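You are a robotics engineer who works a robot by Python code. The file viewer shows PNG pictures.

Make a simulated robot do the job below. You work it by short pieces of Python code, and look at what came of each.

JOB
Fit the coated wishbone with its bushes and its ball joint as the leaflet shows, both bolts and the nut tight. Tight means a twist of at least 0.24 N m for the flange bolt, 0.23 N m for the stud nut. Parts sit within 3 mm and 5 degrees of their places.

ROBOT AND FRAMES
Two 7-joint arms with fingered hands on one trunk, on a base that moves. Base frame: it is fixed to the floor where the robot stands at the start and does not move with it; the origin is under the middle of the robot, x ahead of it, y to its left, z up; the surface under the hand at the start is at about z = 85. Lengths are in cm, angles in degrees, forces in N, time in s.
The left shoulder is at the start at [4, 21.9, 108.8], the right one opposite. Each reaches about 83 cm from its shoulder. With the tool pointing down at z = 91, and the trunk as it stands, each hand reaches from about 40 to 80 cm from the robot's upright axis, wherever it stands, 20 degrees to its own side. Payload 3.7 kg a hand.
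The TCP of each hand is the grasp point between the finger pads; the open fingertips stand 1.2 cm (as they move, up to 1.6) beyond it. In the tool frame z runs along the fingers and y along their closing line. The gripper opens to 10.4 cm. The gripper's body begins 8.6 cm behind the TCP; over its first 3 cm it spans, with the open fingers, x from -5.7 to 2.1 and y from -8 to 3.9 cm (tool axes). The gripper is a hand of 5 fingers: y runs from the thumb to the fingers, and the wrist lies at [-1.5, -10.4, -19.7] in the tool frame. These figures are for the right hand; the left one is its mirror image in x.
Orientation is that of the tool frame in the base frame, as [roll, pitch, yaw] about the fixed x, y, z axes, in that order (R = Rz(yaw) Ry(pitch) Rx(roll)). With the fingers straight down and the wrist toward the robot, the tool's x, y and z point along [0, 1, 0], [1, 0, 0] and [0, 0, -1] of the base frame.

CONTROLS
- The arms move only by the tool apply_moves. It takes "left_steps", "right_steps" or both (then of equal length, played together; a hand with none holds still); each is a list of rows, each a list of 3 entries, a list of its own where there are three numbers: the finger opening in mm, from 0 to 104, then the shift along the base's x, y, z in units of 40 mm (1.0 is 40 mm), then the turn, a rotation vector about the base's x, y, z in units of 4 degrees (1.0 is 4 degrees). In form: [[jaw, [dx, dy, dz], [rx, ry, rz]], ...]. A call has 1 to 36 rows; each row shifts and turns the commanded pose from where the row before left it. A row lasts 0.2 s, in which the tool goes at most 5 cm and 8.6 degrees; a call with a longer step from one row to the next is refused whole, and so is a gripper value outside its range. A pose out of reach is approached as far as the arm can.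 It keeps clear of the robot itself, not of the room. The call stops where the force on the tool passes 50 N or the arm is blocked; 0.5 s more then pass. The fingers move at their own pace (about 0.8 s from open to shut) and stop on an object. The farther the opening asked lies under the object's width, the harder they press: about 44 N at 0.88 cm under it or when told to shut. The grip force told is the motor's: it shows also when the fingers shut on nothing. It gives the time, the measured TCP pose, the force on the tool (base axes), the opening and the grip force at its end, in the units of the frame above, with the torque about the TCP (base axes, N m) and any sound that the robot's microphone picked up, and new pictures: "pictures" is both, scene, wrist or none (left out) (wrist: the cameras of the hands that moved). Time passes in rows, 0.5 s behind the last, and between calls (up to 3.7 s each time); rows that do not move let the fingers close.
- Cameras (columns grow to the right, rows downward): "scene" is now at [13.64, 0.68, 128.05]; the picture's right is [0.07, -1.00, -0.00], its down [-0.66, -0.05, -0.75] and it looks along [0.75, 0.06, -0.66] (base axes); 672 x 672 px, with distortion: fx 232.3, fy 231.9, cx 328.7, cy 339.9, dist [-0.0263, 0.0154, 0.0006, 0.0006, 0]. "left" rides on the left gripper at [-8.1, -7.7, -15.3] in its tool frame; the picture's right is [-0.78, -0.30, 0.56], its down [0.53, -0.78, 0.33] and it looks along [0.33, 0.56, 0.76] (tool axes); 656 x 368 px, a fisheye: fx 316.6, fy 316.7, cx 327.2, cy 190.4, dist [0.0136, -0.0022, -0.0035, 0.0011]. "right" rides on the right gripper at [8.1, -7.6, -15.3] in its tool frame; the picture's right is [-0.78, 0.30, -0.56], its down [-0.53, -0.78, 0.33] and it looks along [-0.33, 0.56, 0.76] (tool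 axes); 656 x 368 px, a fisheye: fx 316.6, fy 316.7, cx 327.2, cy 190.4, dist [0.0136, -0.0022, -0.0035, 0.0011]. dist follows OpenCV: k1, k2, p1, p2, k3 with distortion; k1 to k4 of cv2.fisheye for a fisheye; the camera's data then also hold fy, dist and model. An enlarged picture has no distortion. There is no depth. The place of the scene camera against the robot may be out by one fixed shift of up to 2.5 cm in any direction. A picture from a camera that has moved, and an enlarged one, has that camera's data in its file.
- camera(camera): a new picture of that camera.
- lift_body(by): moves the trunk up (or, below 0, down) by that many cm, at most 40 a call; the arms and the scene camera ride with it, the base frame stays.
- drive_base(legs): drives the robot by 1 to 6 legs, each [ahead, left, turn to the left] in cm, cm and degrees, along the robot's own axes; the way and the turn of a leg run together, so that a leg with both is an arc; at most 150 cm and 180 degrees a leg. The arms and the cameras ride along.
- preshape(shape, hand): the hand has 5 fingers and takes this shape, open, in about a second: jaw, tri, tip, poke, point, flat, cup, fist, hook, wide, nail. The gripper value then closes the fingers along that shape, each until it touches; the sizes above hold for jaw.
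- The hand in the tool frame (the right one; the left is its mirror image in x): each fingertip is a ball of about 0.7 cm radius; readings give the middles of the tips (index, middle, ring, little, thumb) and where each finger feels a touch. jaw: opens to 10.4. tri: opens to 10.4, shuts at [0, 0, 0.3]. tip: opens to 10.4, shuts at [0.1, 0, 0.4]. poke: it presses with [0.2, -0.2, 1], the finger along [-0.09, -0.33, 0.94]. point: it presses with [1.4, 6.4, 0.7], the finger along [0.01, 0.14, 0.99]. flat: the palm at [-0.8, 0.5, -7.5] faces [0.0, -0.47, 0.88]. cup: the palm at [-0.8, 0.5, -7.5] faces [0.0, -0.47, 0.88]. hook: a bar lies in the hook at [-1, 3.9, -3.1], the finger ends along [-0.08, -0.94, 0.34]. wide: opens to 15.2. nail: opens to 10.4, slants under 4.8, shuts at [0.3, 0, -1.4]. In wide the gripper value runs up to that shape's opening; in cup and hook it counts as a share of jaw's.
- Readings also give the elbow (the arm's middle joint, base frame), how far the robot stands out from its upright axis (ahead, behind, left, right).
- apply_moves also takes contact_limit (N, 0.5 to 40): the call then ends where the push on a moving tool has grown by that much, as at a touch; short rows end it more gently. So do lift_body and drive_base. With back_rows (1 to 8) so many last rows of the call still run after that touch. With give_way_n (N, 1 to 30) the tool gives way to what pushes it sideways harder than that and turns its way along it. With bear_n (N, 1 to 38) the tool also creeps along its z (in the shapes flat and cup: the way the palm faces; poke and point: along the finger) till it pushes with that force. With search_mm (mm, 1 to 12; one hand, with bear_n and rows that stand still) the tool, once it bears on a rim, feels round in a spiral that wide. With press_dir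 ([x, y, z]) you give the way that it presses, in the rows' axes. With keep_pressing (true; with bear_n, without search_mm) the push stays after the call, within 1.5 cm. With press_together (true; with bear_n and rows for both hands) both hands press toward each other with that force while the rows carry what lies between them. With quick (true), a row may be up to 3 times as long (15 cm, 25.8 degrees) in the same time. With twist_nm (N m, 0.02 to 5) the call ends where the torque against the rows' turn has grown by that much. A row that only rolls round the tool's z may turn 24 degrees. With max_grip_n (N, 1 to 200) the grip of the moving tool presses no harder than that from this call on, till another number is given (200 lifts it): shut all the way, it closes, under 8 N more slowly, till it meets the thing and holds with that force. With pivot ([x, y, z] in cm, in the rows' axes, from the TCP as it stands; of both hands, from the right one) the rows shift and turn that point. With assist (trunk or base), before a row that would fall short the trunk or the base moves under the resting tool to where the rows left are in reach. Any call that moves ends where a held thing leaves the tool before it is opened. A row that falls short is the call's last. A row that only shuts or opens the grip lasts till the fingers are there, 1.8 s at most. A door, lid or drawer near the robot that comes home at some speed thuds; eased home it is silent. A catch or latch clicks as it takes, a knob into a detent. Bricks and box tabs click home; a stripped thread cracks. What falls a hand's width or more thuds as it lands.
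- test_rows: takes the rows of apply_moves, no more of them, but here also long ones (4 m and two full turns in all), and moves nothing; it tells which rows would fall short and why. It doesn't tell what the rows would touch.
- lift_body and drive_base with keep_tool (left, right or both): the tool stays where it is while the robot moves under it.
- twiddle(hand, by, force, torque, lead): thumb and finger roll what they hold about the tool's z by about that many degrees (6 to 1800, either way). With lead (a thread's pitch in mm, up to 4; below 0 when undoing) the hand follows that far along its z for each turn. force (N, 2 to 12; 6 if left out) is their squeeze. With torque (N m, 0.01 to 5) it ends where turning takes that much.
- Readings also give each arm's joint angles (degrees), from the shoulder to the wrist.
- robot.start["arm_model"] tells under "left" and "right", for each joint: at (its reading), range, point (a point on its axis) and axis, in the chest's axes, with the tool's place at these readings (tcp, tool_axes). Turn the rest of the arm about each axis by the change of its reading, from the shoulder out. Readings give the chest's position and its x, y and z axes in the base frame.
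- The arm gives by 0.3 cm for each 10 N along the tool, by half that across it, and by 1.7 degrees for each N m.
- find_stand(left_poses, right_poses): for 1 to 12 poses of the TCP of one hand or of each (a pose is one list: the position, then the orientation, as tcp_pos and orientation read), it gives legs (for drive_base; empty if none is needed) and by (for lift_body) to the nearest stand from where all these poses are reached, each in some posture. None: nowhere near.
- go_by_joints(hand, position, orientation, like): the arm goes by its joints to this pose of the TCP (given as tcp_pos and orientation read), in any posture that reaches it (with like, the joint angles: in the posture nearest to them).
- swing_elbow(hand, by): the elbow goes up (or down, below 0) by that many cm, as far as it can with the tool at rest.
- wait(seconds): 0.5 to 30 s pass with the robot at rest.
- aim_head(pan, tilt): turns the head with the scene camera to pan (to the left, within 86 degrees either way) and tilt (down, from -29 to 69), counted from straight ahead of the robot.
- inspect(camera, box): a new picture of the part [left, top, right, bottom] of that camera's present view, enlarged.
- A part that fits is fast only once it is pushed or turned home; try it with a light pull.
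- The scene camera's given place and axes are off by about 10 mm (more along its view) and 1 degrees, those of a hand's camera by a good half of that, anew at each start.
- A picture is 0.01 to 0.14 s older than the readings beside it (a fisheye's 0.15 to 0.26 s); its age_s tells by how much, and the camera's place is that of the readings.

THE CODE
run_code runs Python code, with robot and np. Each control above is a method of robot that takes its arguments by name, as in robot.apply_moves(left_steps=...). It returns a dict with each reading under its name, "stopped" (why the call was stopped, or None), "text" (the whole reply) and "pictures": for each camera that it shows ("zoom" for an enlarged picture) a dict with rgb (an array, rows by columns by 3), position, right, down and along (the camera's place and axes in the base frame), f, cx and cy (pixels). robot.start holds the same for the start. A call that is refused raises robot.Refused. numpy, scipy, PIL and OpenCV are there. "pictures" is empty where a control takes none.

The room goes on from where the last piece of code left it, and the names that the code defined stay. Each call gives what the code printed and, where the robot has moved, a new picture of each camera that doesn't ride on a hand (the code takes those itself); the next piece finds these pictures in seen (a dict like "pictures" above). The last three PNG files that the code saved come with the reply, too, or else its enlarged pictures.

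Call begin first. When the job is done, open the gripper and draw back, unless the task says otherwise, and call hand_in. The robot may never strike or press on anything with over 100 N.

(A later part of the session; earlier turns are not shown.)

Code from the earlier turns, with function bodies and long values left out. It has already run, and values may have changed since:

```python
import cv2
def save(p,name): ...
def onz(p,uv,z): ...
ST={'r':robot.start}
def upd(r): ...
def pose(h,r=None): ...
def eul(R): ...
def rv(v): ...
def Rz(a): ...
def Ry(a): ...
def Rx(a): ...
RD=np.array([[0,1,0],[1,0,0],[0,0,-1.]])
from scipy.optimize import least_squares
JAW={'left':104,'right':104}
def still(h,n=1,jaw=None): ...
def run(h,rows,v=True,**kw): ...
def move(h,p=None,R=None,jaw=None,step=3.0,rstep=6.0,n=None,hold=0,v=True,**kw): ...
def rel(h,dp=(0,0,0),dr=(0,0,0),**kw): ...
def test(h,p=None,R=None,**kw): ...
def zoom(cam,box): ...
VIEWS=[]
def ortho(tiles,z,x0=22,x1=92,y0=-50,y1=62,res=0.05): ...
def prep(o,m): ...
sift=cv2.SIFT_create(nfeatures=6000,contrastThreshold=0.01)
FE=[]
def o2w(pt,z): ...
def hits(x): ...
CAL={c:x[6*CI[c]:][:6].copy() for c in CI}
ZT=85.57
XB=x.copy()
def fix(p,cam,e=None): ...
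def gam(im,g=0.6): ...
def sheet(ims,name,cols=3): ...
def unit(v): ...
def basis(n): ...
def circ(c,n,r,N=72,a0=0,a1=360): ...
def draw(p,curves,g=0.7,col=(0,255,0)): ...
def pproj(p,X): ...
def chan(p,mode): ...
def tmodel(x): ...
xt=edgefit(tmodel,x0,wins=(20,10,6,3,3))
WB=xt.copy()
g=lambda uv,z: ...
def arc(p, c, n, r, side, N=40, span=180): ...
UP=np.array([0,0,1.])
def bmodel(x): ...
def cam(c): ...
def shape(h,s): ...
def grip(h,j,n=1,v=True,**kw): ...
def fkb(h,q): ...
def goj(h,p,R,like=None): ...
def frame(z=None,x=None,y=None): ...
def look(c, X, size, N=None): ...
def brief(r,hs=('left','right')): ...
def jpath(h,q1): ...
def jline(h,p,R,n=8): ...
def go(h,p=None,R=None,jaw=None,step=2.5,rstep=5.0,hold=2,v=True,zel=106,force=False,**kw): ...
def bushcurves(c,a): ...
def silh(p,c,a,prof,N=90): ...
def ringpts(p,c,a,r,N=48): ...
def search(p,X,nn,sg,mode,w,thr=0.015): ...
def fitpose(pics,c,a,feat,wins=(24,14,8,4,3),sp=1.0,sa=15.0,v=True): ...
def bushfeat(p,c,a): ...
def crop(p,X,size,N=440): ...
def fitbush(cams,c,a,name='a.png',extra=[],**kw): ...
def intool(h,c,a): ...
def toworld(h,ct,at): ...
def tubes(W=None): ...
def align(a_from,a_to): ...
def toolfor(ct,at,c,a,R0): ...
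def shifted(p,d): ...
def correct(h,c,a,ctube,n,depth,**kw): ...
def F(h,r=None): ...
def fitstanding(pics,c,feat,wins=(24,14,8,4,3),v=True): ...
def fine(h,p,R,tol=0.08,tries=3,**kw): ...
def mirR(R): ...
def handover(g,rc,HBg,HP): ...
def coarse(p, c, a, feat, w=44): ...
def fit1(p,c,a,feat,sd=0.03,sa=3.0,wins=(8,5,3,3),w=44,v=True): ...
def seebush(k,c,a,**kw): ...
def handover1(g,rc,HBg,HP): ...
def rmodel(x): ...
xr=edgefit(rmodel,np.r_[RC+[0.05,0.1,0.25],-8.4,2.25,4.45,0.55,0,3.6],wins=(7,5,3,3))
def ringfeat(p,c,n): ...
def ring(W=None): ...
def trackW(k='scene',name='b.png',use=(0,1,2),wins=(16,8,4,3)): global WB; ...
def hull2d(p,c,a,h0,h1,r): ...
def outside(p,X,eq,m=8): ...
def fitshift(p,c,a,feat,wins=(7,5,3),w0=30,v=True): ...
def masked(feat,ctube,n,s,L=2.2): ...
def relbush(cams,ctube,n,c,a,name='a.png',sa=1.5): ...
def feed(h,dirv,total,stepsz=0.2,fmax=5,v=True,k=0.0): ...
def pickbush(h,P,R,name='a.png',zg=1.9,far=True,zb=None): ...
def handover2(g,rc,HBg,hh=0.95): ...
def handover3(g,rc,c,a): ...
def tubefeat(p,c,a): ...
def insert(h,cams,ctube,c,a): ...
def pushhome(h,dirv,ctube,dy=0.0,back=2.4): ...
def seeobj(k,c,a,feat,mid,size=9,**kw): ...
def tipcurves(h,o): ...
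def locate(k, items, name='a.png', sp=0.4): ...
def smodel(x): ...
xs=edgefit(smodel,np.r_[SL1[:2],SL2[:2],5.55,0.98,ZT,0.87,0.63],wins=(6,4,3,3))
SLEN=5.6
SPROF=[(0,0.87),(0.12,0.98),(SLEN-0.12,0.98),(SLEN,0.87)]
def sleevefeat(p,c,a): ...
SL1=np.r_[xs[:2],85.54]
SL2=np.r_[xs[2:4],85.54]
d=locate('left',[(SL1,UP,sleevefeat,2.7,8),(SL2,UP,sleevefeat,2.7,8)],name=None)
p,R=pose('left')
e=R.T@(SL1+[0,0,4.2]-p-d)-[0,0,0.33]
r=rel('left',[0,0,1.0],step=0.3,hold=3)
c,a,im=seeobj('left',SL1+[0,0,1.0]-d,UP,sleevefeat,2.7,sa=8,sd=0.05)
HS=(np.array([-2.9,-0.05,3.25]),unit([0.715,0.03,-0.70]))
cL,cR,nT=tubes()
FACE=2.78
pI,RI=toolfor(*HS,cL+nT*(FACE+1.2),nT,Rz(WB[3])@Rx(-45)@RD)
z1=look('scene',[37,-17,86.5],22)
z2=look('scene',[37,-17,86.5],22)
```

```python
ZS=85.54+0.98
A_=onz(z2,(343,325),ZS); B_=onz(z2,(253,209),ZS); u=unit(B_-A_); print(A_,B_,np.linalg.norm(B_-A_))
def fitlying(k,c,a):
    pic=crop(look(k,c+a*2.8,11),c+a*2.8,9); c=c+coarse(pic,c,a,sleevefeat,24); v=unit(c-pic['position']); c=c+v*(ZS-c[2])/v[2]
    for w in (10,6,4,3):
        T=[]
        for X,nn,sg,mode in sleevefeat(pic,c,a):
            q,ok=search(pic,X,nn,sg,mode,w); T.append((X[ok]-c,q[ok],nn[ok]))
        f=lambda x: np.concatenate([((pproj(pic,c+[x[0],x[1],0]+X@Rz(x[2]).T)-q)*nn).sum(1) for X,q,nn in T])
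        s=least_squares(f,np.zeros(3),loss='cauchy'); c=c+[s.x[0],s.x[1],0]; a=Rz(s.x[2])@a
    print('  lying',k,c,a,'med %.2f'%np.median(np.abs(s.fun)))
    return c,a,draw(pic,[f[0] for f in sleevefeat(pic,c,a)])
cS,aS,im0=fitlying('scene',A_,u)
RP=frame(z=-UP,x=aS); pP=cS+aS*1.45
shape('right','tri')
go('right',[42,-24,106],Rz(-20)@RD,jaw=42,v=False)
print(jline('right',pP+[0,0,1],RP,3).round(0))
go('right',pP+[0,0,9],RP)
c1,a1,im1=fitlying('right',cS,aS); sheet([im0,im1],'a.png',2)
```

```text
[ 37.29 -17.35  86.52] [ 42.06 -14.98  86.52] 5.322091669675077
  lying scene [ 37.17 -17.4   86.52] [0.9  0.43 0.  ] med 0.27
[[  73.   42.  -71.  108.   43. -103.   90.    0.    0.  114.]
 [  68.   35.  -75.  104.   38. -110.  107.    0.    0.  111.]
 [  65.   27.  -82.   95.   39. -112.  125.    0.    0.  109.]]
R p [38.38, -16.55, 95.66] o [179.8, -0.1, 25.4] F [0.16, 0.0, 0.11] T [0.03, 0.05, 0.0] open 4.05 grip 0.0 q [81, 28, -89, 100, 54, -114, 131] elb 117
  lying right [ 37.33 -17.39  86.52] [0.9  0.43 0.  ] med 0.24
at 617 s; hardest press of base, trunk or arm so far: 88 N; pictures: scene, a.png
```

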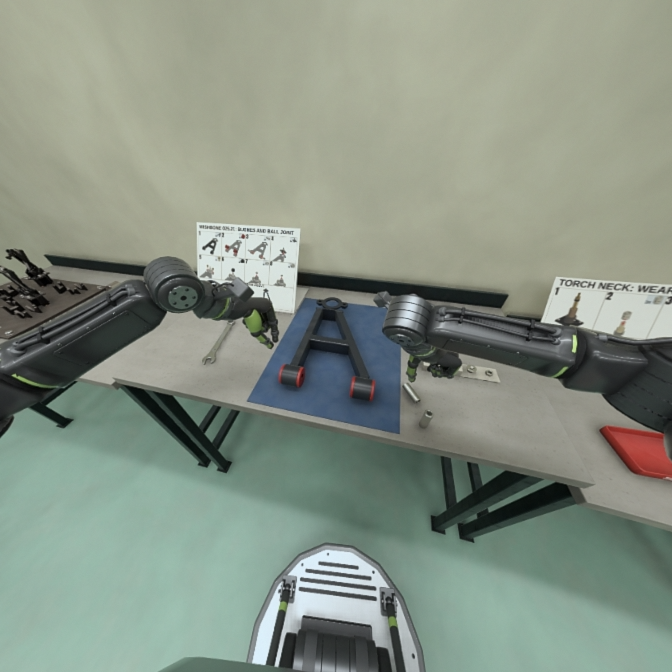

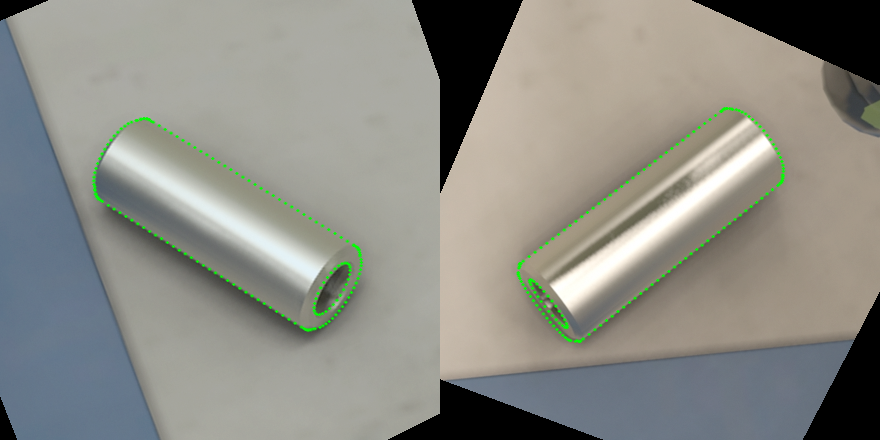

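```python
pP=c1+a1*1.45; RP=frame(z=-UP,x=a1)
r=move('right',pP+[0,0,2.6],RP,jaw=36,step=1.2,hold=3,contact_limit=3)
c1,a1,im1=fitlying('right',c1,a1); pP=c1+a1*1.45
fine('right',pP+[0,0,1.5],RP,tol=0.1,tries=2); print(intool('right',c1,a1))
r=move('right',pose('right')[0]+[0,0,-2.0],RP,step=0.1,contact_limit=1.5); print(r['right_fingertips'])
```

```text
R p [38.42, -16.87, 89.07] o [-179.8, -0.2, 25.9] F [0.25, 0.15, -0.04] T [-0.02, 0.02, -0.01] open 3.33 grip 0.1 q [80, 27, -100, 96, 54, -104, 135] elb 116
  lying right [ 37.33 -17.24  86.52] [0.9  0.43 0.  ] med 0.47
(array([-1.52, -0.05,  1.49]), array([ 1., -0., -0.]))
STOPPED: stopped in row 20 (right hand): the force on the tool changed by as much as was asked; the commanded pose now lies on the row's line, as far along as the tool got
R p [38.75, -16.78, 86.19] o [-179.9, 0.1, 26.0] F [0.8, -1.2, 0.7] T [0.04, -0.02, 0.01] open 3.43 grip 0.1 q [77, 26, -100, 93, 51, -101, 135] elb 114
   right_touch : [[1.3, 2.64, 1.23], None, None, None, None]
[[0.77, 2.42, 0.39], [-0.82, 2.5, 0.35], [-2.54, -0.63, -5.52], [-3.68, -0.82, -6.21], [0.02, -2.6, 0.29]]
at 627 s; hardest press of base, trunk or arm so far: 88 N; pictures: scene, 931_zoom.png
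```

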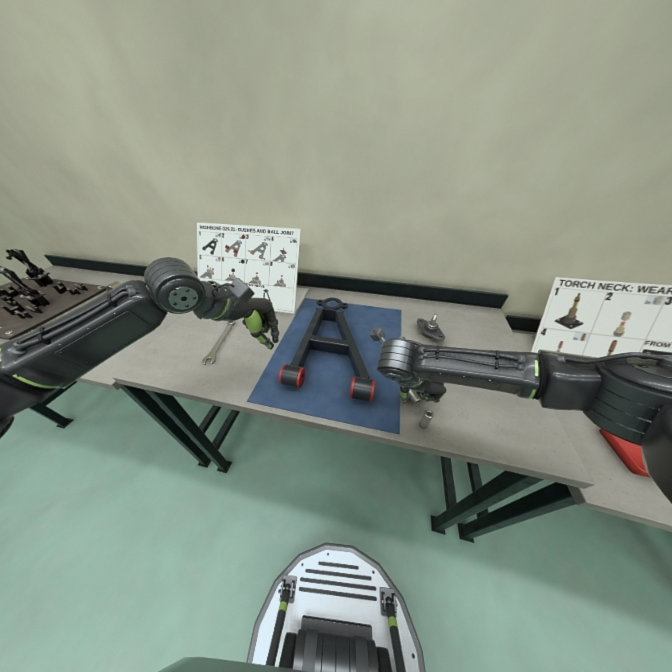

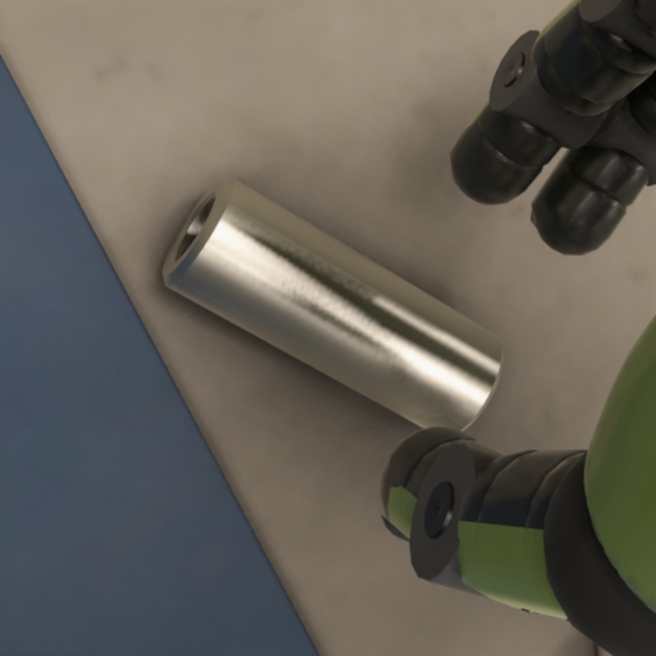

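```python
HW=hits(XB); REFP=np.vstack([HW[i] for i in (1,2,6,7,8,13,9,0)]); REFD=np.vstack([FE[i][1] for i in (1,2,6,7,8,13,9,0)])
def reloc(k,v=True,boxes=None):
    if boxes is None: boxes=[[x,y,x+184,y+184] for x in ((0,120,240) if k=='right' else (232,352,472)) for y in (0,184)]
    tiles=[fix(zoom(k,b),k) for b in boxes]
    o,m=ortho(tiles,ZT); hp,tab=prep(o,m); im=np.clip(128+hp*2500,0,255).astype(np.uint8)
    kp=[x for x in sift.detect(im,tab.astype(np.uint8)) if x.size>4]
    for x in kp: x.angle=0
    kp,ds=sift.compute(im,kp); P=o2w(np.array([x.pt for x in kp]),ZT); A=[];B=[]
    from scipy.spatial import cKDTree
    tr=cKDTree(REFP[:,:2])
    for i,idx in enumerate(tr.query_ball_point(P[:,:2],1.5)):
        if not idx: continue
        dd=np.linalg.norm(REFD[idx]-ds[i],axis=1); j=dd.argmin()
        if dd[j]<230: A.append(P[i]); B.append(REFP[idx[j]])
    A=np.array(A);B=np.array(B); H,inl=cv2.findHomography(A[:,:2],B[:,:2],cv2.RANSAC,0.06); inl=inl.ravel()>0; A=A[inl];B=B[inl]
    o0=tiles[0]['position']; D=A-o0
    def f(x):
        dd=D@rv(x[3:]).T; o=o0+x[:3]; X=o+dd*((B[:,2:3]-o[2])/dd[:,2:3]); return np.r_[((X-B)[:,:2]/0.03).ravel(),x[3:]/0.3]
    s=least_squares(f,np.zeros(6),loss='soft_l1'); sd=np.sqrt(np.diag(np.linalg.inv(s.jac.T@s.jac)))
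    if v: print('  reloc',k,'n',len(A),'shift',s.x[:3],'rot',s.x[3:],'sd',sd,'spread',A[:,:2].std(0))
    return s.x,o0
xx,o0=reloc('right'); p,R=pose('right')
pt=o0+xx[:3]+rv(xx[3:])@(p-o0); print('camera-based TCP',pt,'reading',p,' touch-based z',85.55+1.23)
```

```text
reloc right n 226 shift [-0.09  0.05  0.14] rot [-0.01 -0.   -0.02] sd [0.01 0.01 0.01 0.01 0.01 0.01] spread [12.19  9.41]
camera-based TCP [ 38.65 -16.74  86.33] reading [ 38.75 -16.78  86.19]  touch-based z 86.78
at 627 s; hardest press of base, trunk or arm so far: 88 N; pictures: 939_zoom.png, 940_zoom.png, 941_zoom.png
```

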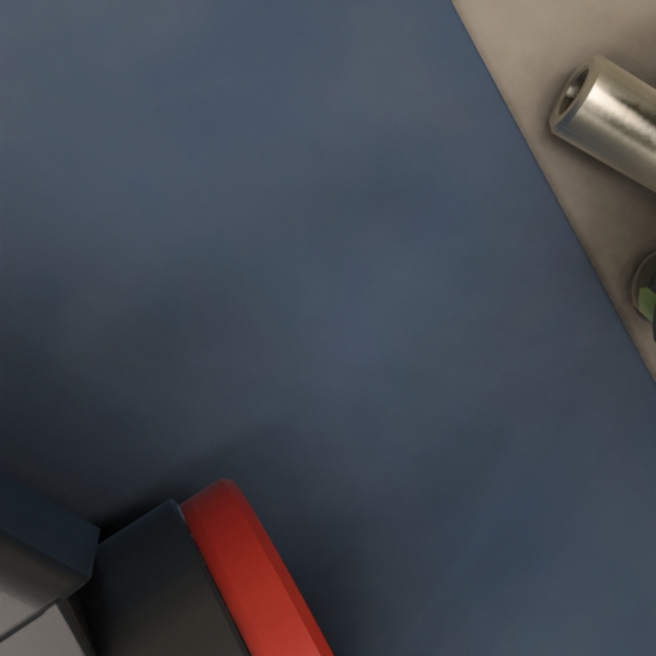

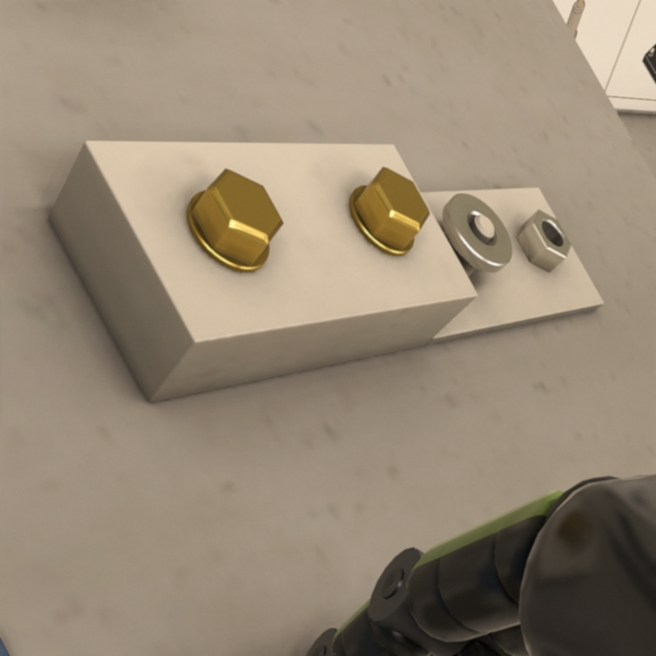

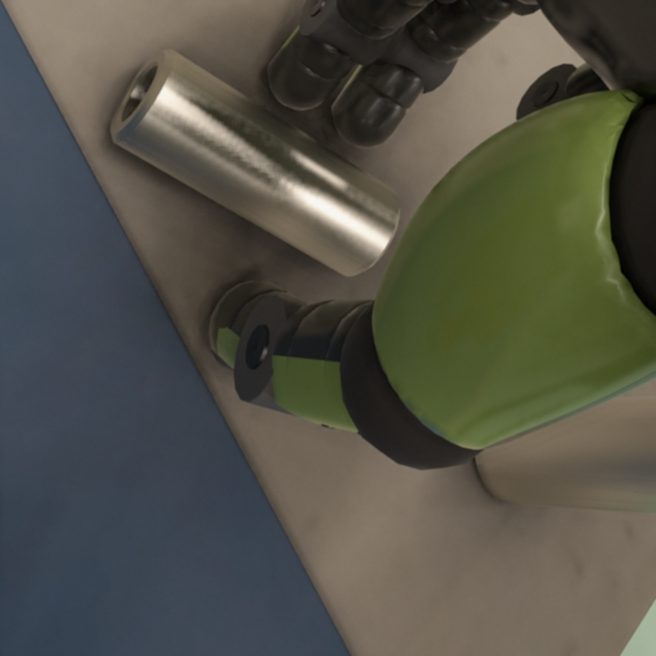

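```python
DZ=0.42
CAL['left'][:3]+=DZ*np.array([0.56,0.33,0.76]); CAL['right'][:3]+=DZ*np.array([-0.56,0.33,0.76]); CAL['scene'][:3]+=DZ*np.array([0,0.754,0.657])
ZT-=DZ; ZS-=DZ; WB[2]-=DZ; REFP[:,2]-=DZ; SL2[2]-=DZ; c1[2]-=DZ; xr[2]-=DZ; xt[2]-=DZ
for v in VIEWS:
    for t in v['ft']+[v['ff']]: t['position']=t['position']-[0,0,DZ]
def ortho(tiles,z,x0=22,x1=92,y0=-50,y1=62,res=0.05,_o=ortho): return _o(tiles,z,x0,x1,y0,y1,res)
def touches(h,n=4,idx=(0,1,4)):
    T=[];C_=[]
    for i in range(n):
        r=upd(robot.wait(seconds=0.5)); t=r.get(h+'_touch') or [None]*5
        T.append([t[j] if t[j] is not None else [np.nan]*3 for j in idx]); C_.append([r[h+'_fingertips'][j] for j in idx])
    T=np.array(T,float); T=np.array([[np.mean(x[~np.isnan(x)]) if (~np.isnan(x)).any() else np.nan for x in T[:,j].T] for j in range(len(idx))])
    print('  touch',T.round(2).tolist(),'tips',np.mean(C_,0).round(2).tolist(),'open',r[h+'_opening'],'grip',r[h+'_grip_force'],'F',F(h),r.get('heard',''))
    return T
rel('right',[0,0,0.08],hold=3)
grip('right',24,v=False); grip('right',6,max_grip_n=14,v=False); T=touches('right')
xx,o0=reloc('right')
pic=shifted(crop(look('right',c1+a1*2.8,11),c1+a1*2.8,9),xx[:3]); c2,a2=fit1(pic,c1,a1,sleevefeat,sa=2,sd=0.02); save(draw(pic,[f[0] for f in sleevefeat(pic,c2,a2)]),'a.png')
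v=unit(c2-pic['position']); c2=c2+v*(ZS-c2[2])/v[2]; print(intool('right',c2-xx[:3],a2))
```

```text
R p [38.67, -16.78, 86.42] o [-179.9, 0.1, 26.0] F [-0.04, -0.06, 0.24] T [-0.03, 0.01, 0.01] open 3.46 grip 0.0 q [78, 26, -100, 93, 51, -101, 135] elb 114
  touch [[0.89, 0.9, 0.4], [-0.84, 1.01, 0.28], [0.05, -0.99, 0.32]] tips [[1.0, 1.39, 0.38], [-0.8, 1.57, 0.3], [0.13, -1.5, 0.26]] open 1.5 grip 13.8 F [0.05 0.2  0.13] 
  reloc right n 210 shift [-0.2   0.04  0.19] rot [-0.02 -0.03  0.14] sd [0.01 0.01 0.01 0.01 0.01 0.01] spread [13.05  9.51]
  fit1 n 155 med 0.71 moved [-0.19 -0.02  0.05] tilt 3.3
(array([-1.45, -0.09,  0.49]), array([1.  , 0.02, 0.05]))
at 632 s; hardest press of base, trunk or arm so far: 88 N; pictures: scene, a.png
```

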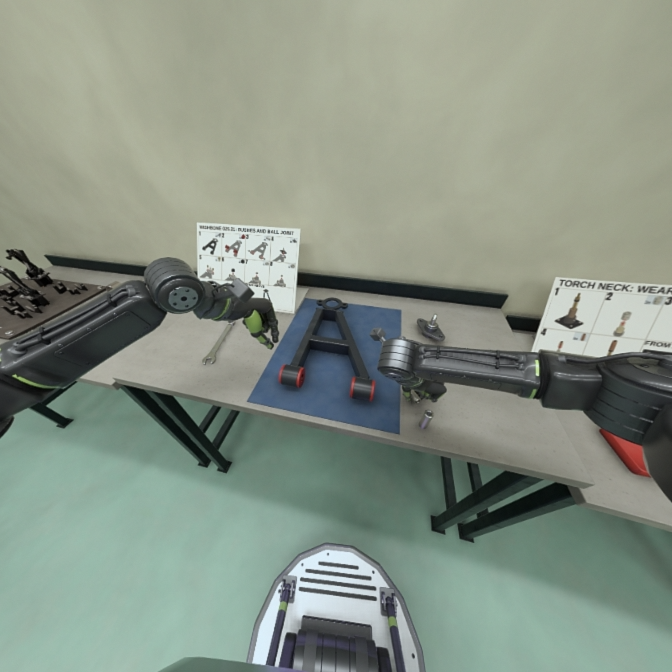

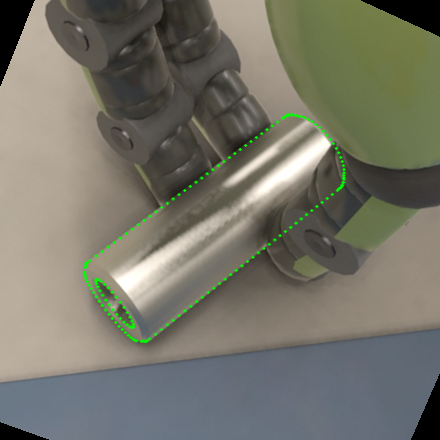

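```python
rel('right',[0,0,1.0],step=0.3,hold=3,v=False); T=touches('right'); upd(robot.wait(seconds=4)); T=touches('right')
assert (T[0,1]+T[1,1])/2-T[2,1]>1.82
HS=(np.array([4.15,0.0,0.4]),unit([-1,0.0,0]))
cL,cR,nT=tubes()
pI,RI=toolfor(*HS,cR-nT*(FACE+1.3),-nT,Rz(WB[3])@RD)
rel('right',[0,0,3.5],step=0.7,hold=0,v=False)
go('right',pI+[0,0,2.5],RI,step=0.7,rstep=3,v=False); T=touches('right',2)
move('right',pI,RI,step=0.6,hold=3,contact_limit=3)
```

```text
touch [[0.83, 1.0, 0.42], [-0.85, 0.92, 0.29], [0.08, -1.02, 0.33]] tips [[0.88, 1.39, 0.38], [-0.89, 1.42, 0.3], [0.12, -1.48, 0.27]] open 1.49 grip 13.5 F [ 0.32 -0.6  -0.99] 
  touch [[0.8, 0.99, 0.41], [-0.87, 0.96, 0.34], [0.0, -0.91, 0.34]] tips [[0.87, 1.39, 0.42], [-0.94, 1.45, 0.4], [-0.06, -1.42, 0.31]] open 1.27 grip 14.3 F [-0.14  0.3  -0.93] 
  touch [[0.91, 0.96, 0.47], [-0.78, 0.96, 0.44], [0.12, -0.92, 0.3]] tips [[0.88, 1.39, 0.44], [-0.78, 1.48, 0.37], [0.08, -1.44, 0.32]] open 1.33 grip 13.8 F [ 0.29  0.13 -0.54] 
R p [37.27, -11.37, 88.65] o [-179.9, 0.2, 81.3] F [-0.36, 0.18, -1.01] T [0.01, 0.03, 0.0] open 1.31 grip 14.3 q [83, 35, -106, 111, 38, -76, 98] elb 117
   right_touch : [[0.94, 1.01, 0.45], [-0.83, 0.99, 0.42], None, None, [0.17, -0.87, 0.26]]
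at 651 s; hardest press of base, trunk or arm so far: 88 N; pictures: scene
```

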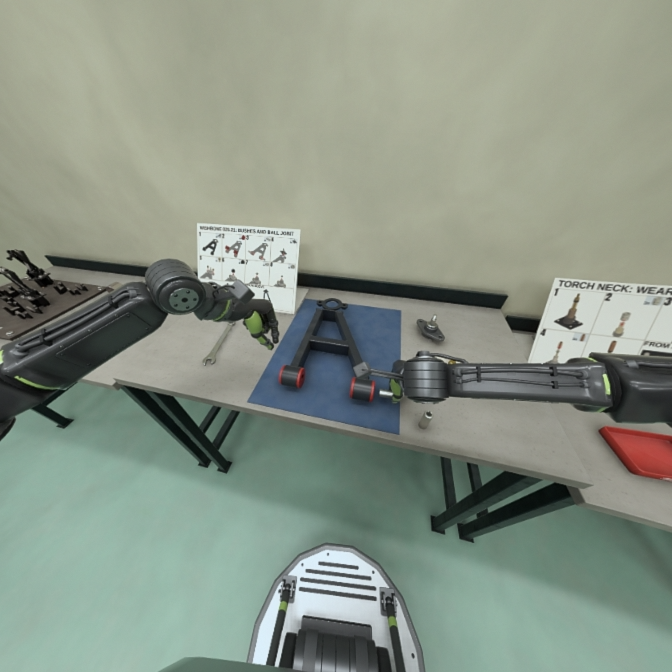

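```python
RV=Rz(-25)@Ry(-45)@RD; pV=np.array([36,10,101.])
J=jline('left',pV,RV,4); print(J.round(0)); print(test('left',pV,RV).split('\n')[0])
if J[:,5].max()<-22: go('left',pV,RV)
def tubefeat(p,c,a):
    X,nn=silh(p,c,a,[(-2.2,2.74),(-2.14,2.8),(2.14,2.8),(2.2,2.74)]); k=(X[:,2]>ZT+1.0)&(np.abs((X-c)@a)<2.0); out=[(X[k],nn[k],0,'g')]
    v=unit(p['position']-c)@a; eq=hull2d(p,c,a,-2.2,2.2,2.8)
    for s in (1,-1):
        Xf,nf=silh(p,c,a*s,[(2.22,2.64),(FACE-0.08,2.64),(FACE,2.56)]); kf=Xf[:,2]>ZT+0.8
        if v*s<0.05: kf&=outside(p,Xf,eq,3)
        out.append((Xf[kf],nf[kf],-1,'r'))
        if v*s>0.25: out.append(ringpts(p,c+a*s*(FACE-0.1),a,1.0)+(1,'g'))
    return out
def relsleeve(cams,ctube,n,c,a,name='a.png',sa=2.0):
    # c: leading end, a: from it to the held end
    s=-np.sign(a@n); mid=(ctube+c+a*2.0)/2; bf=masked(sleevefeat,ctube,n,s,FACE)
    pics=[fitshift(crop(look(k,mid,14),mid,14,600),ctube,n,tubefeat) for k in cams]
    c=c+coarse(pics[0],c,a,bf,20)
    c,a=fitpose(pics,c,a,bf,wins=(10,7,5,3,3),sp=0.3,sa=sa)
    sheet([cv2.resize(draw(p,[f[0] for f in bf(p,c,a)+tubefeat(p,ctube,n) if len(f[0])]),(440,440),interpolation=cv2.INTER_AREA) for p in pics],name,len(pics))
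    e=c-(ctube-n*s*FACE); u=np.cross(n,UP)
    print('  tip offset: fwd %.2f up %.2f depth %.2f | axis dev fwd %.1f up %.1f deg'%(e@u,e[2],e@n*s,-np.degrees(a@u),-np.degrees(a[2])))
    return c,a
c,a=relsleeve(['right','left','scene'],cR,nT,*toworld('right',*HS)); print(intool('right',c,a))
```

```text
[[ 58.  56. -56. 118.  55. -59.  46.   0.   0. 112.]
 [ 50.  57. -54. 126.  35. -53.  53.   0.   0. 110.]
 [ 39.  55. -52. 131.  13. -49.  59.   0.   0. 106.]
 [ 27.  50. -49. 133. -10. -44.  62.   0.   0. 102.]]
every row is in reach
L p [35.78, 9.96, 101.15] o [135.1, 0.0, 65.1] F [0.24, 0.1, -0.16] T [-0.02, 0.01, 0.03] open 0.23 grip 0.0 q [30, 52, -53, 133, -12, -45, 66] elb 103
   right_touch : [[0.95, 1.01, 0.43], [-0.79, 1.03, 0.38], None, None, [0.08, -0.98, 0.32]]
  shift [ 0.07 -0.06  0.04] n 138 med 0.28
  shift [ 0.08  0.24 -0.08] n 238 med 1.61
  shift [0.02 0.09 0.01] n 157 med 1.01
  fit n 276 med px 0.77 c [38.01 -7.47 88.09] a [-0.174, -0.982, 0.074]
  tip offset: fwd 0.06 up -0.10 depth -1.61 | axis dev fwd 1.5 up -4.2 deg
(array([3.95, 0.15, 0.53]), array([-1.  , -0.02, -0.07]))
at 655 s; hardest press of base, trunk or arm so far: 88 N; pictures: scene, a.png
```

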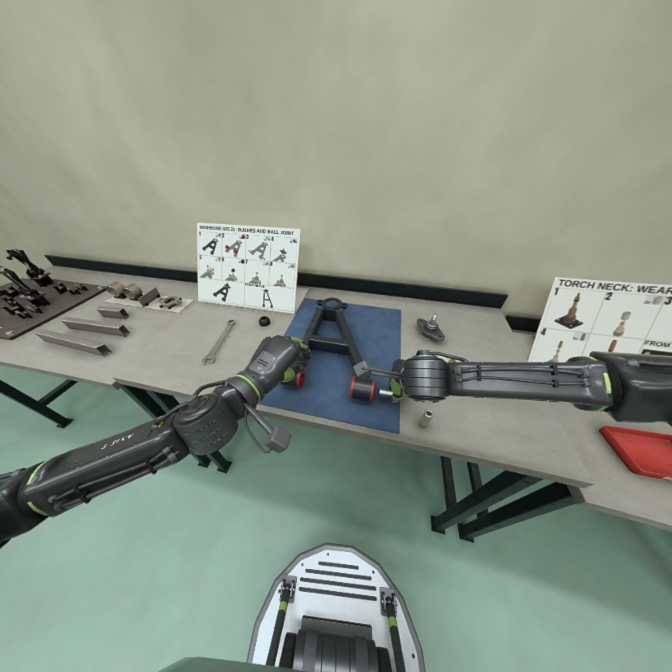

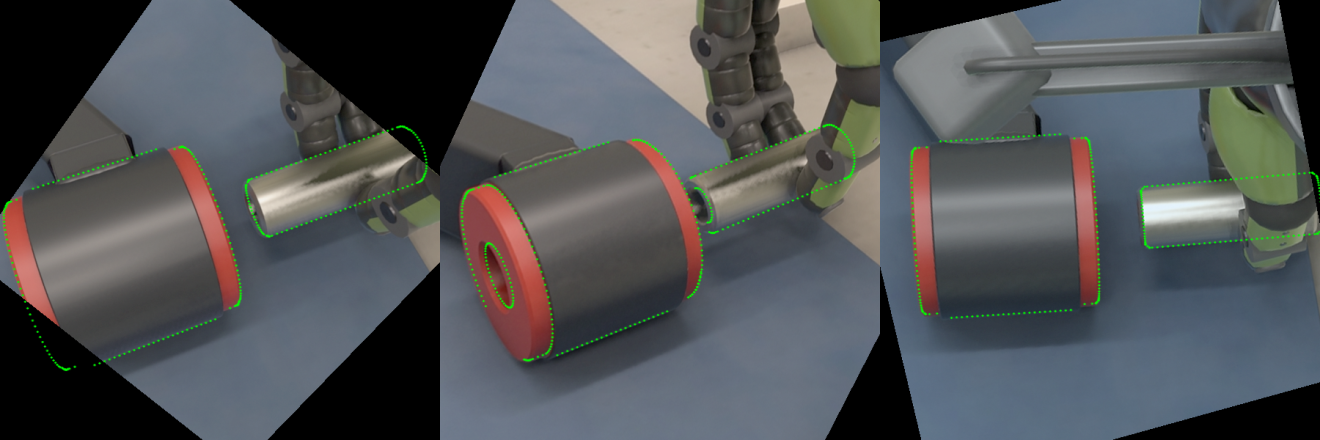

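```python
mid=c+a*1.0
pl=fitshift(crop(look('left',(cR+c)/2,14),(cR+c)/2,14,600),cR,nT,tubefeat); dsh=pl['position']-cam('left')['position']
pic=shifted(crop(look('left',mid,8),mid,7,700),dsh); c_ideal=cR-nT*(FACE+1.6)
im=draw(pic,[f[0] for f in sleevefeat(pic,c_ideal,-nT)],g=0.7)
pr=fitshift(crop(look('right',(cR+c)/2,14),(cR+c)/2,14,600),cR,nT,tubefeat); dsh=pr['position']-cam('right')['position']
pic2=shifted(crop(look('right',mid,8),mid,7,700),dsh)
sheet([im,draw(pic2,[f[0] for f in sleevefeat(pic2,c_ideal,-nT)],g=0.7)],'a.png',2)
```

```text
shift [ 0.08  0.24 -0.08] n 236 med 1.53
  shift [ 0.07 -0.07  0.04] n 139 med 0.50
at 655 s; hardest press of base, trunk or arm so far: 88 N; pictures: a.png
```

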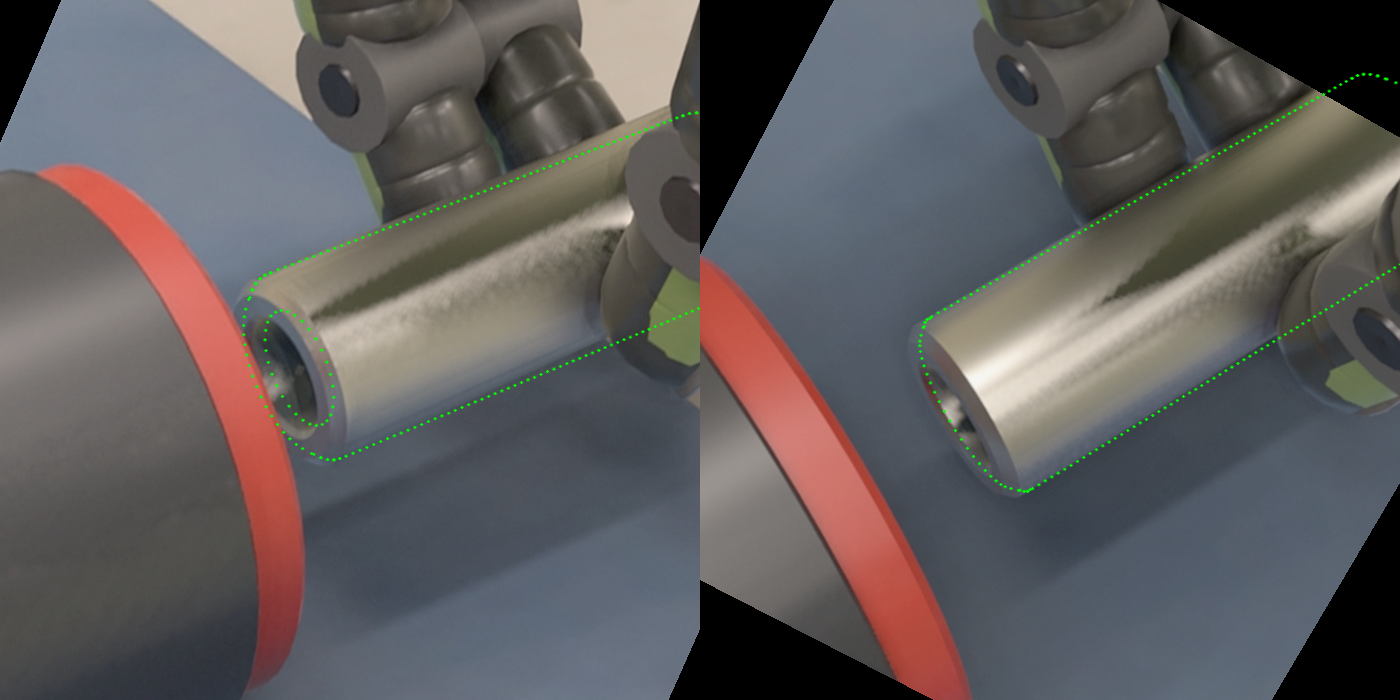

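```python
HS=intool('right',cR-nT*(FACE+1.47),-nT)
rel('right',nT*1.0,step=0.3,hold=3,v=False,contact_limit=2)
c,a=relsleeve(['right','left','scene'],cR,nT,*toworld('right',*HS),sa=0.3,name='b.png')
e=c-cR; e=e-nT*(e@nT)
if np.linalg.norm(e)>0.1: rel('right',-e*0.8,hold=3,v=False)
r=feed('right',nT,2.8,fmax=3.0,k=0.1); T=touches('right',2)
c,a=relsleeve(['right','left','scene'],cR,nT,*toworld('right',*HS),sa=1)
```

```text
shift [ 0.11 -0.11  0.07] n 145 med 0.78
  shift [ 0.1   0.18 -0.02] n 238 med 1.42
  shift [0.01 0.05 0.  ] n 159 med 0.79
  fit n 228 med px 0.72 c [38.13 -6.36 88.11] a [-0.15, -0.988, 0.044]
  tip offset: fwd 0.01 up -0.07 depth -0.49 | axis dev fwd 0.1 up -2.5 deg
  d 0.17 (-0.09 -0.09) F 0.1 (0.2 -0.8) grip 13.9 1.31 
  d 0.36 (-0.10 0.04) F 0.3 (-0.1 -0.9) grip 13.6 1.31 
  d 0.52 (-0.10 -0.18) F -0.0 (-0.1 -0.8) grip 14.0 1.31 
  d 0.84 (-0.13 -0.26) F -0.5 (0.3 -0.6) grip 14.2 1.31 
  d 1.02 (-0.00 -0.26) F -0.4 (0.0 -0.6) grip 14.1 1.32 
  d 1.12 (-0.04 -0.22) F -0.1 (0.0 -0.3) grip 13.9 1.32 
  d 1.28 (-0.08 -0.26) F 0.1 (-0.0 -0.4) grip 14.0 1.32 
  d 1.56 (-0.17 -0.38) F -0.3 (0.5 -0.0) grip 14.2 1.36 
  d 1.83 (-0.25 -0.30) F -0.1 (0.2 -0.3) grip 14.0 1.36 
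  d 1.89 (-0.23 -0.35) F -0.5 (0.5 0.3) grip 13.5 1.36 
  d 2.26 (-0.12 -0.33) F -0.4 (-0.4 0.5) grip 14.0 1.36 
  d 2.29 (-0.15 -0.17) F -0.2 (0.3 -0.2) grip 13.9 1.35 
  d 2.48 (-0.03 -0.34) F -1.1 (0.2 0.1) grip 14.4 1.35 
  d 2.70 (-0.01 -0.25) F -3.2 (-0.5 0.3) grip 14.2 1.35 
  touch [[0.92, 0.9, 0.38], [-1.0, 0.98, 0.38], [-0.02, -1.0, 0.33]] tips [[0.87, 1.33, 0.38], [-1.0, 1.44, 0.45], [0.05, -1.51, 0.34]] open 1.35 grip 14.2 F [-0.1  -2.87  0.63] 
  shift [ 0.18 -0.04  0.09] n 200 med 0.96
  shift [ 0.09  0.19 -0.03] n 239 med 1.47
  shift [0.01 0.03 0.  ] n 148 med 0.62
  fit n 100 med px 0.88 c [38.65 -3.74 87.72] a [-0.143, -0.989, 0.043]
  tip offset: fwd 0.14 up -0.47 depth 2.17 | axis dev fwd -0.3 up -2.5 deg
at 673 s; hardest press of base, trunk or arm so far: 88 N; pictures: scene, b.png, a.png
```

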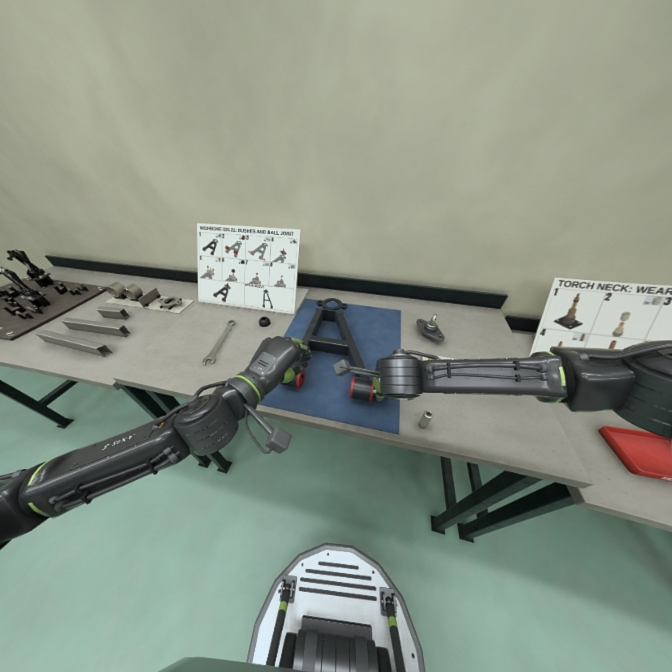

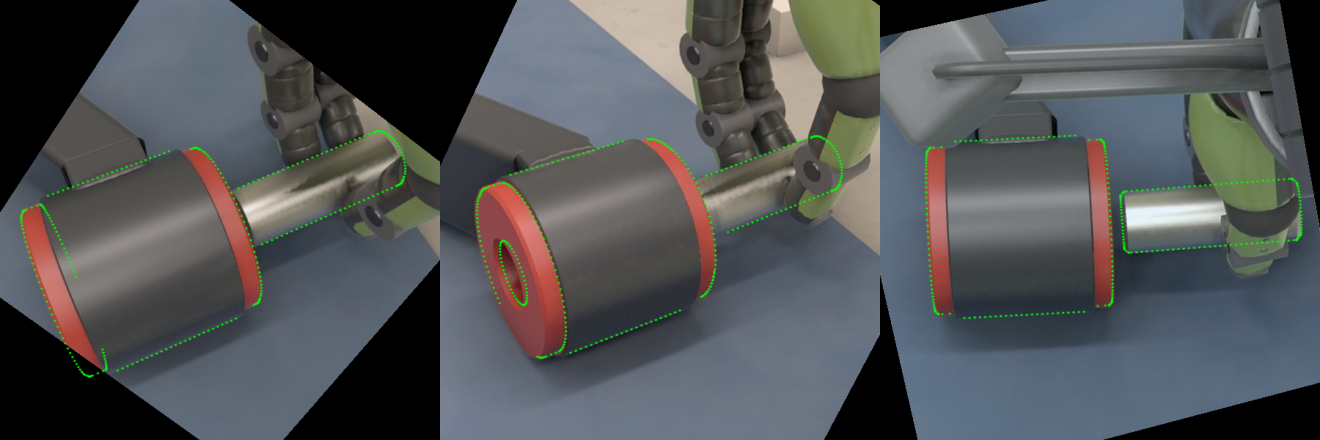

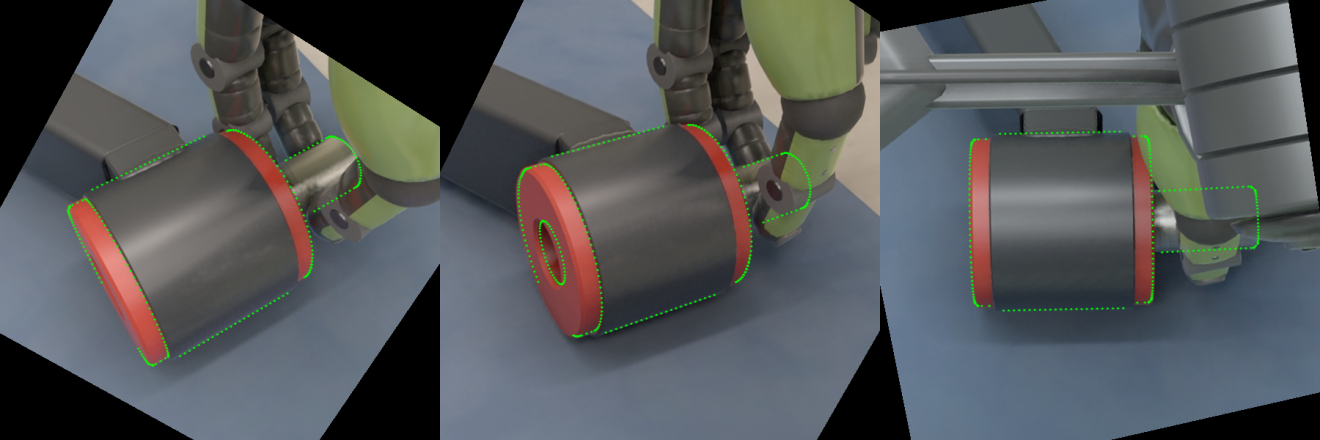

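```python
def pushon(h,dirv,n=20,st=0.22,fmax=8):
    heard=[]; p0=pose(h)[0]
    for i in range(n):
        r=run(h,[[float(JAW[h]),(dirv*st/4).tolist(),[0,0,0]]]+still(h,3),v=False)
        f=F(h); print(' %.2f:%.1f'%((pose(h)[0]-p0)@dirv,f@dirv),r.get('heard',''),end=';')
        if r.get('heard'): heard.append(r['heard'])
        if heard or np.linalg.norm(f)>fmax or r.get('stopped'): break
    print(); return heard
rel('right',-nT*0.2+UP*0.1,v=False,hold=2)
grip('right',24,v=False); grip('right',36,v=False)
rel('right',-nT*4.2,step=0.8,v=False,contact_limit=3)
shape('right','tip'); grip('right',0,max_grip_n=5,v=False)
p,R=pose('right'); Rp=Rz(WB[3])@Rx(20)@RD
tip=cR-nT*(FACE+3.4+1.0)
move('right',tip-Rp@np.array([0.05,0,0.33])+UP*0.0,Rp,step=0.5,rstep=3,hold=2,contact_limit=3); print(ST['r']['right_fingertips'])
pics=[crop(look(k,cR-nT*5,14),cR-nT*5,12) for k in ('right','left','scene')]
sheet([draw(pp,tipcurves('right',pp['position'])+[circ(cR-nT*(FACE+3.4),nT,0.98,30)]) for pp in pics],'a.png')
```

```text
R p [37.62, -10.4, 88.57] o [-179.9, -19.7, 81.5] F [0.04, 0.0, -0.11] T [-0.01, -0.02, 0.03] open 0.0 grip 5.2 q [78, 46, -103, 114, 31, -57, 106] elb 116
[[0.2, 0.24, 0.38], [-0.92, -0.38, -5.77], [-2.48, -0.49, -6.45], [-3.7, -0.61, -6.91], [0.01, -0.68, 0.21]]
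at 685 s; hardest press of base, trunk or arm so far: 88 N; pictures: scene, a.png
```

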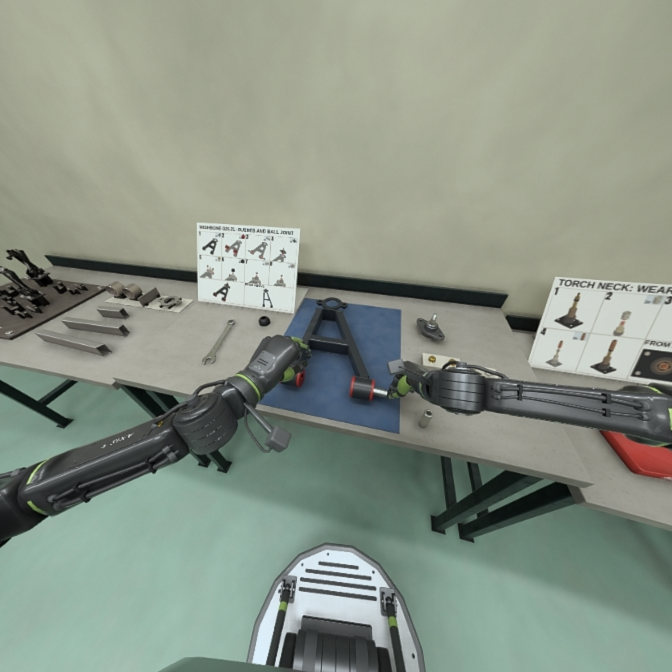

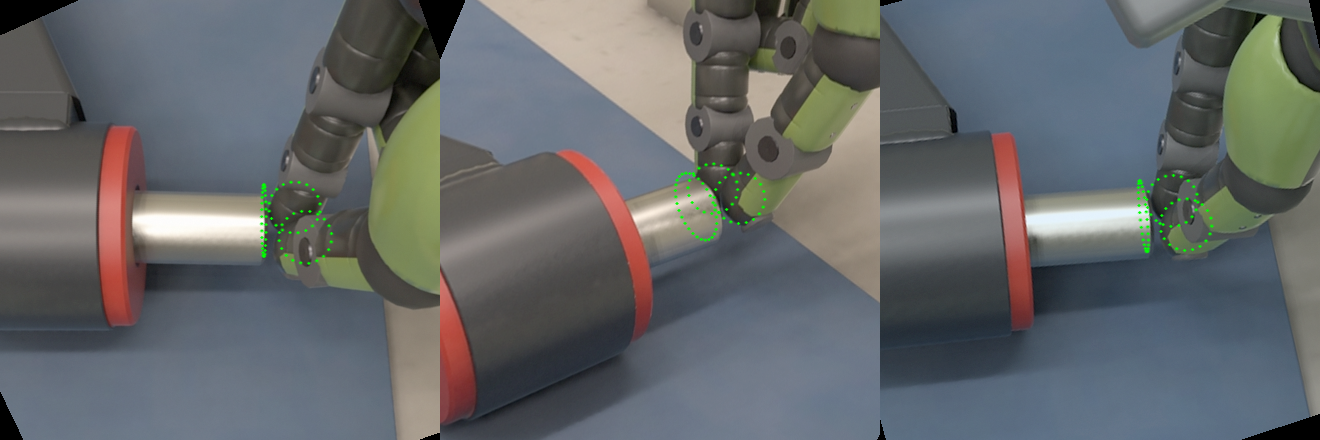

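```python
hd=pushon('right',nT,n=22,fmax=7.5); print(hd)
pics=[crop(look(k,cR-nT*1.5,14),cR-nT*1.5,12) for k in ('right','left','scene')]
sheet([gam(pp['rgb'],0.7) for pp in pics],'a.png')
```

```text
0.04:-0.3 ; 0.41:-0.1 ; 0.54:-0.2 ; 0.77:-0.4 ; 1.01:-0.3 ; 1.14:-0.7 ; 1.43:-0.1 ; 1.77:-0.7 ; 1.81:-0.4 ; 2.07:-0.2 ; 2.31:-0.0 ; 2.55:-0.0 ; 2.69:-0.3 ; 2.98:-0.6 ; 3.14:-0.3 ; 3.45:-0.3 ; 3.62:-1.1 ; 3.60:-3.8 ; 3.62:-4.9 ; 3.85:-7.2 ; 3.89:-11.0 ;
[]
at 706 s; hardest press of base, trunk or arm so far: 88 N; pictures: scene, a.png
```

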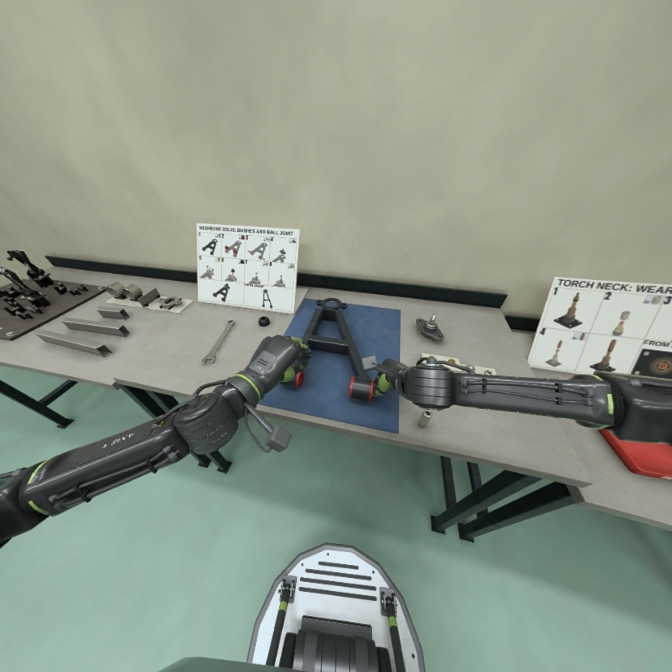

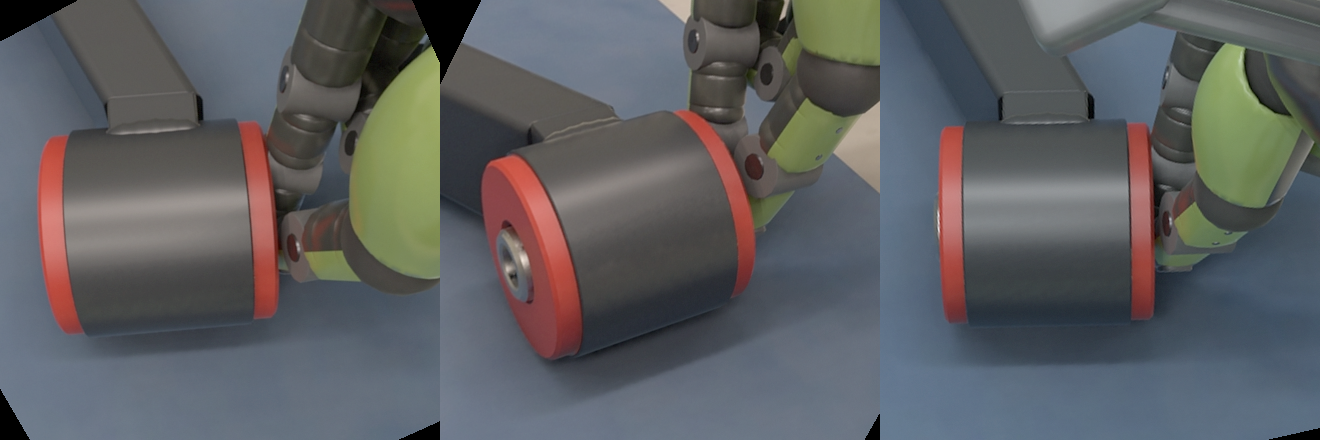

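```python
rel('right',-nT*2.0,step=0.6,v=False); rel('right',[0,0,9],v=False)
go('right',[46,-24,103],Rz(40)@RD,v=False)
trackW(name=None); cL,cR,nT=tubes()
pics=[crop(look(k,cR+nT*s*FACE,7),cR+nT*s*FACE,5,440) for k,s in (('left',1),('right',-1))]+[crop(look('scene',cR,9),cR,8,440)]
sheet([gam(pp['rgb'],0.7) for pp in pics],'a.png')
```

```text
wishbone [41.36 15.55 88.19 -8.56] change [-0.05  0.   -0.01] med 0.78
at 713 s; hardest press of base, trunk or arm so far: 88 N; pictures: scene, a.png
```

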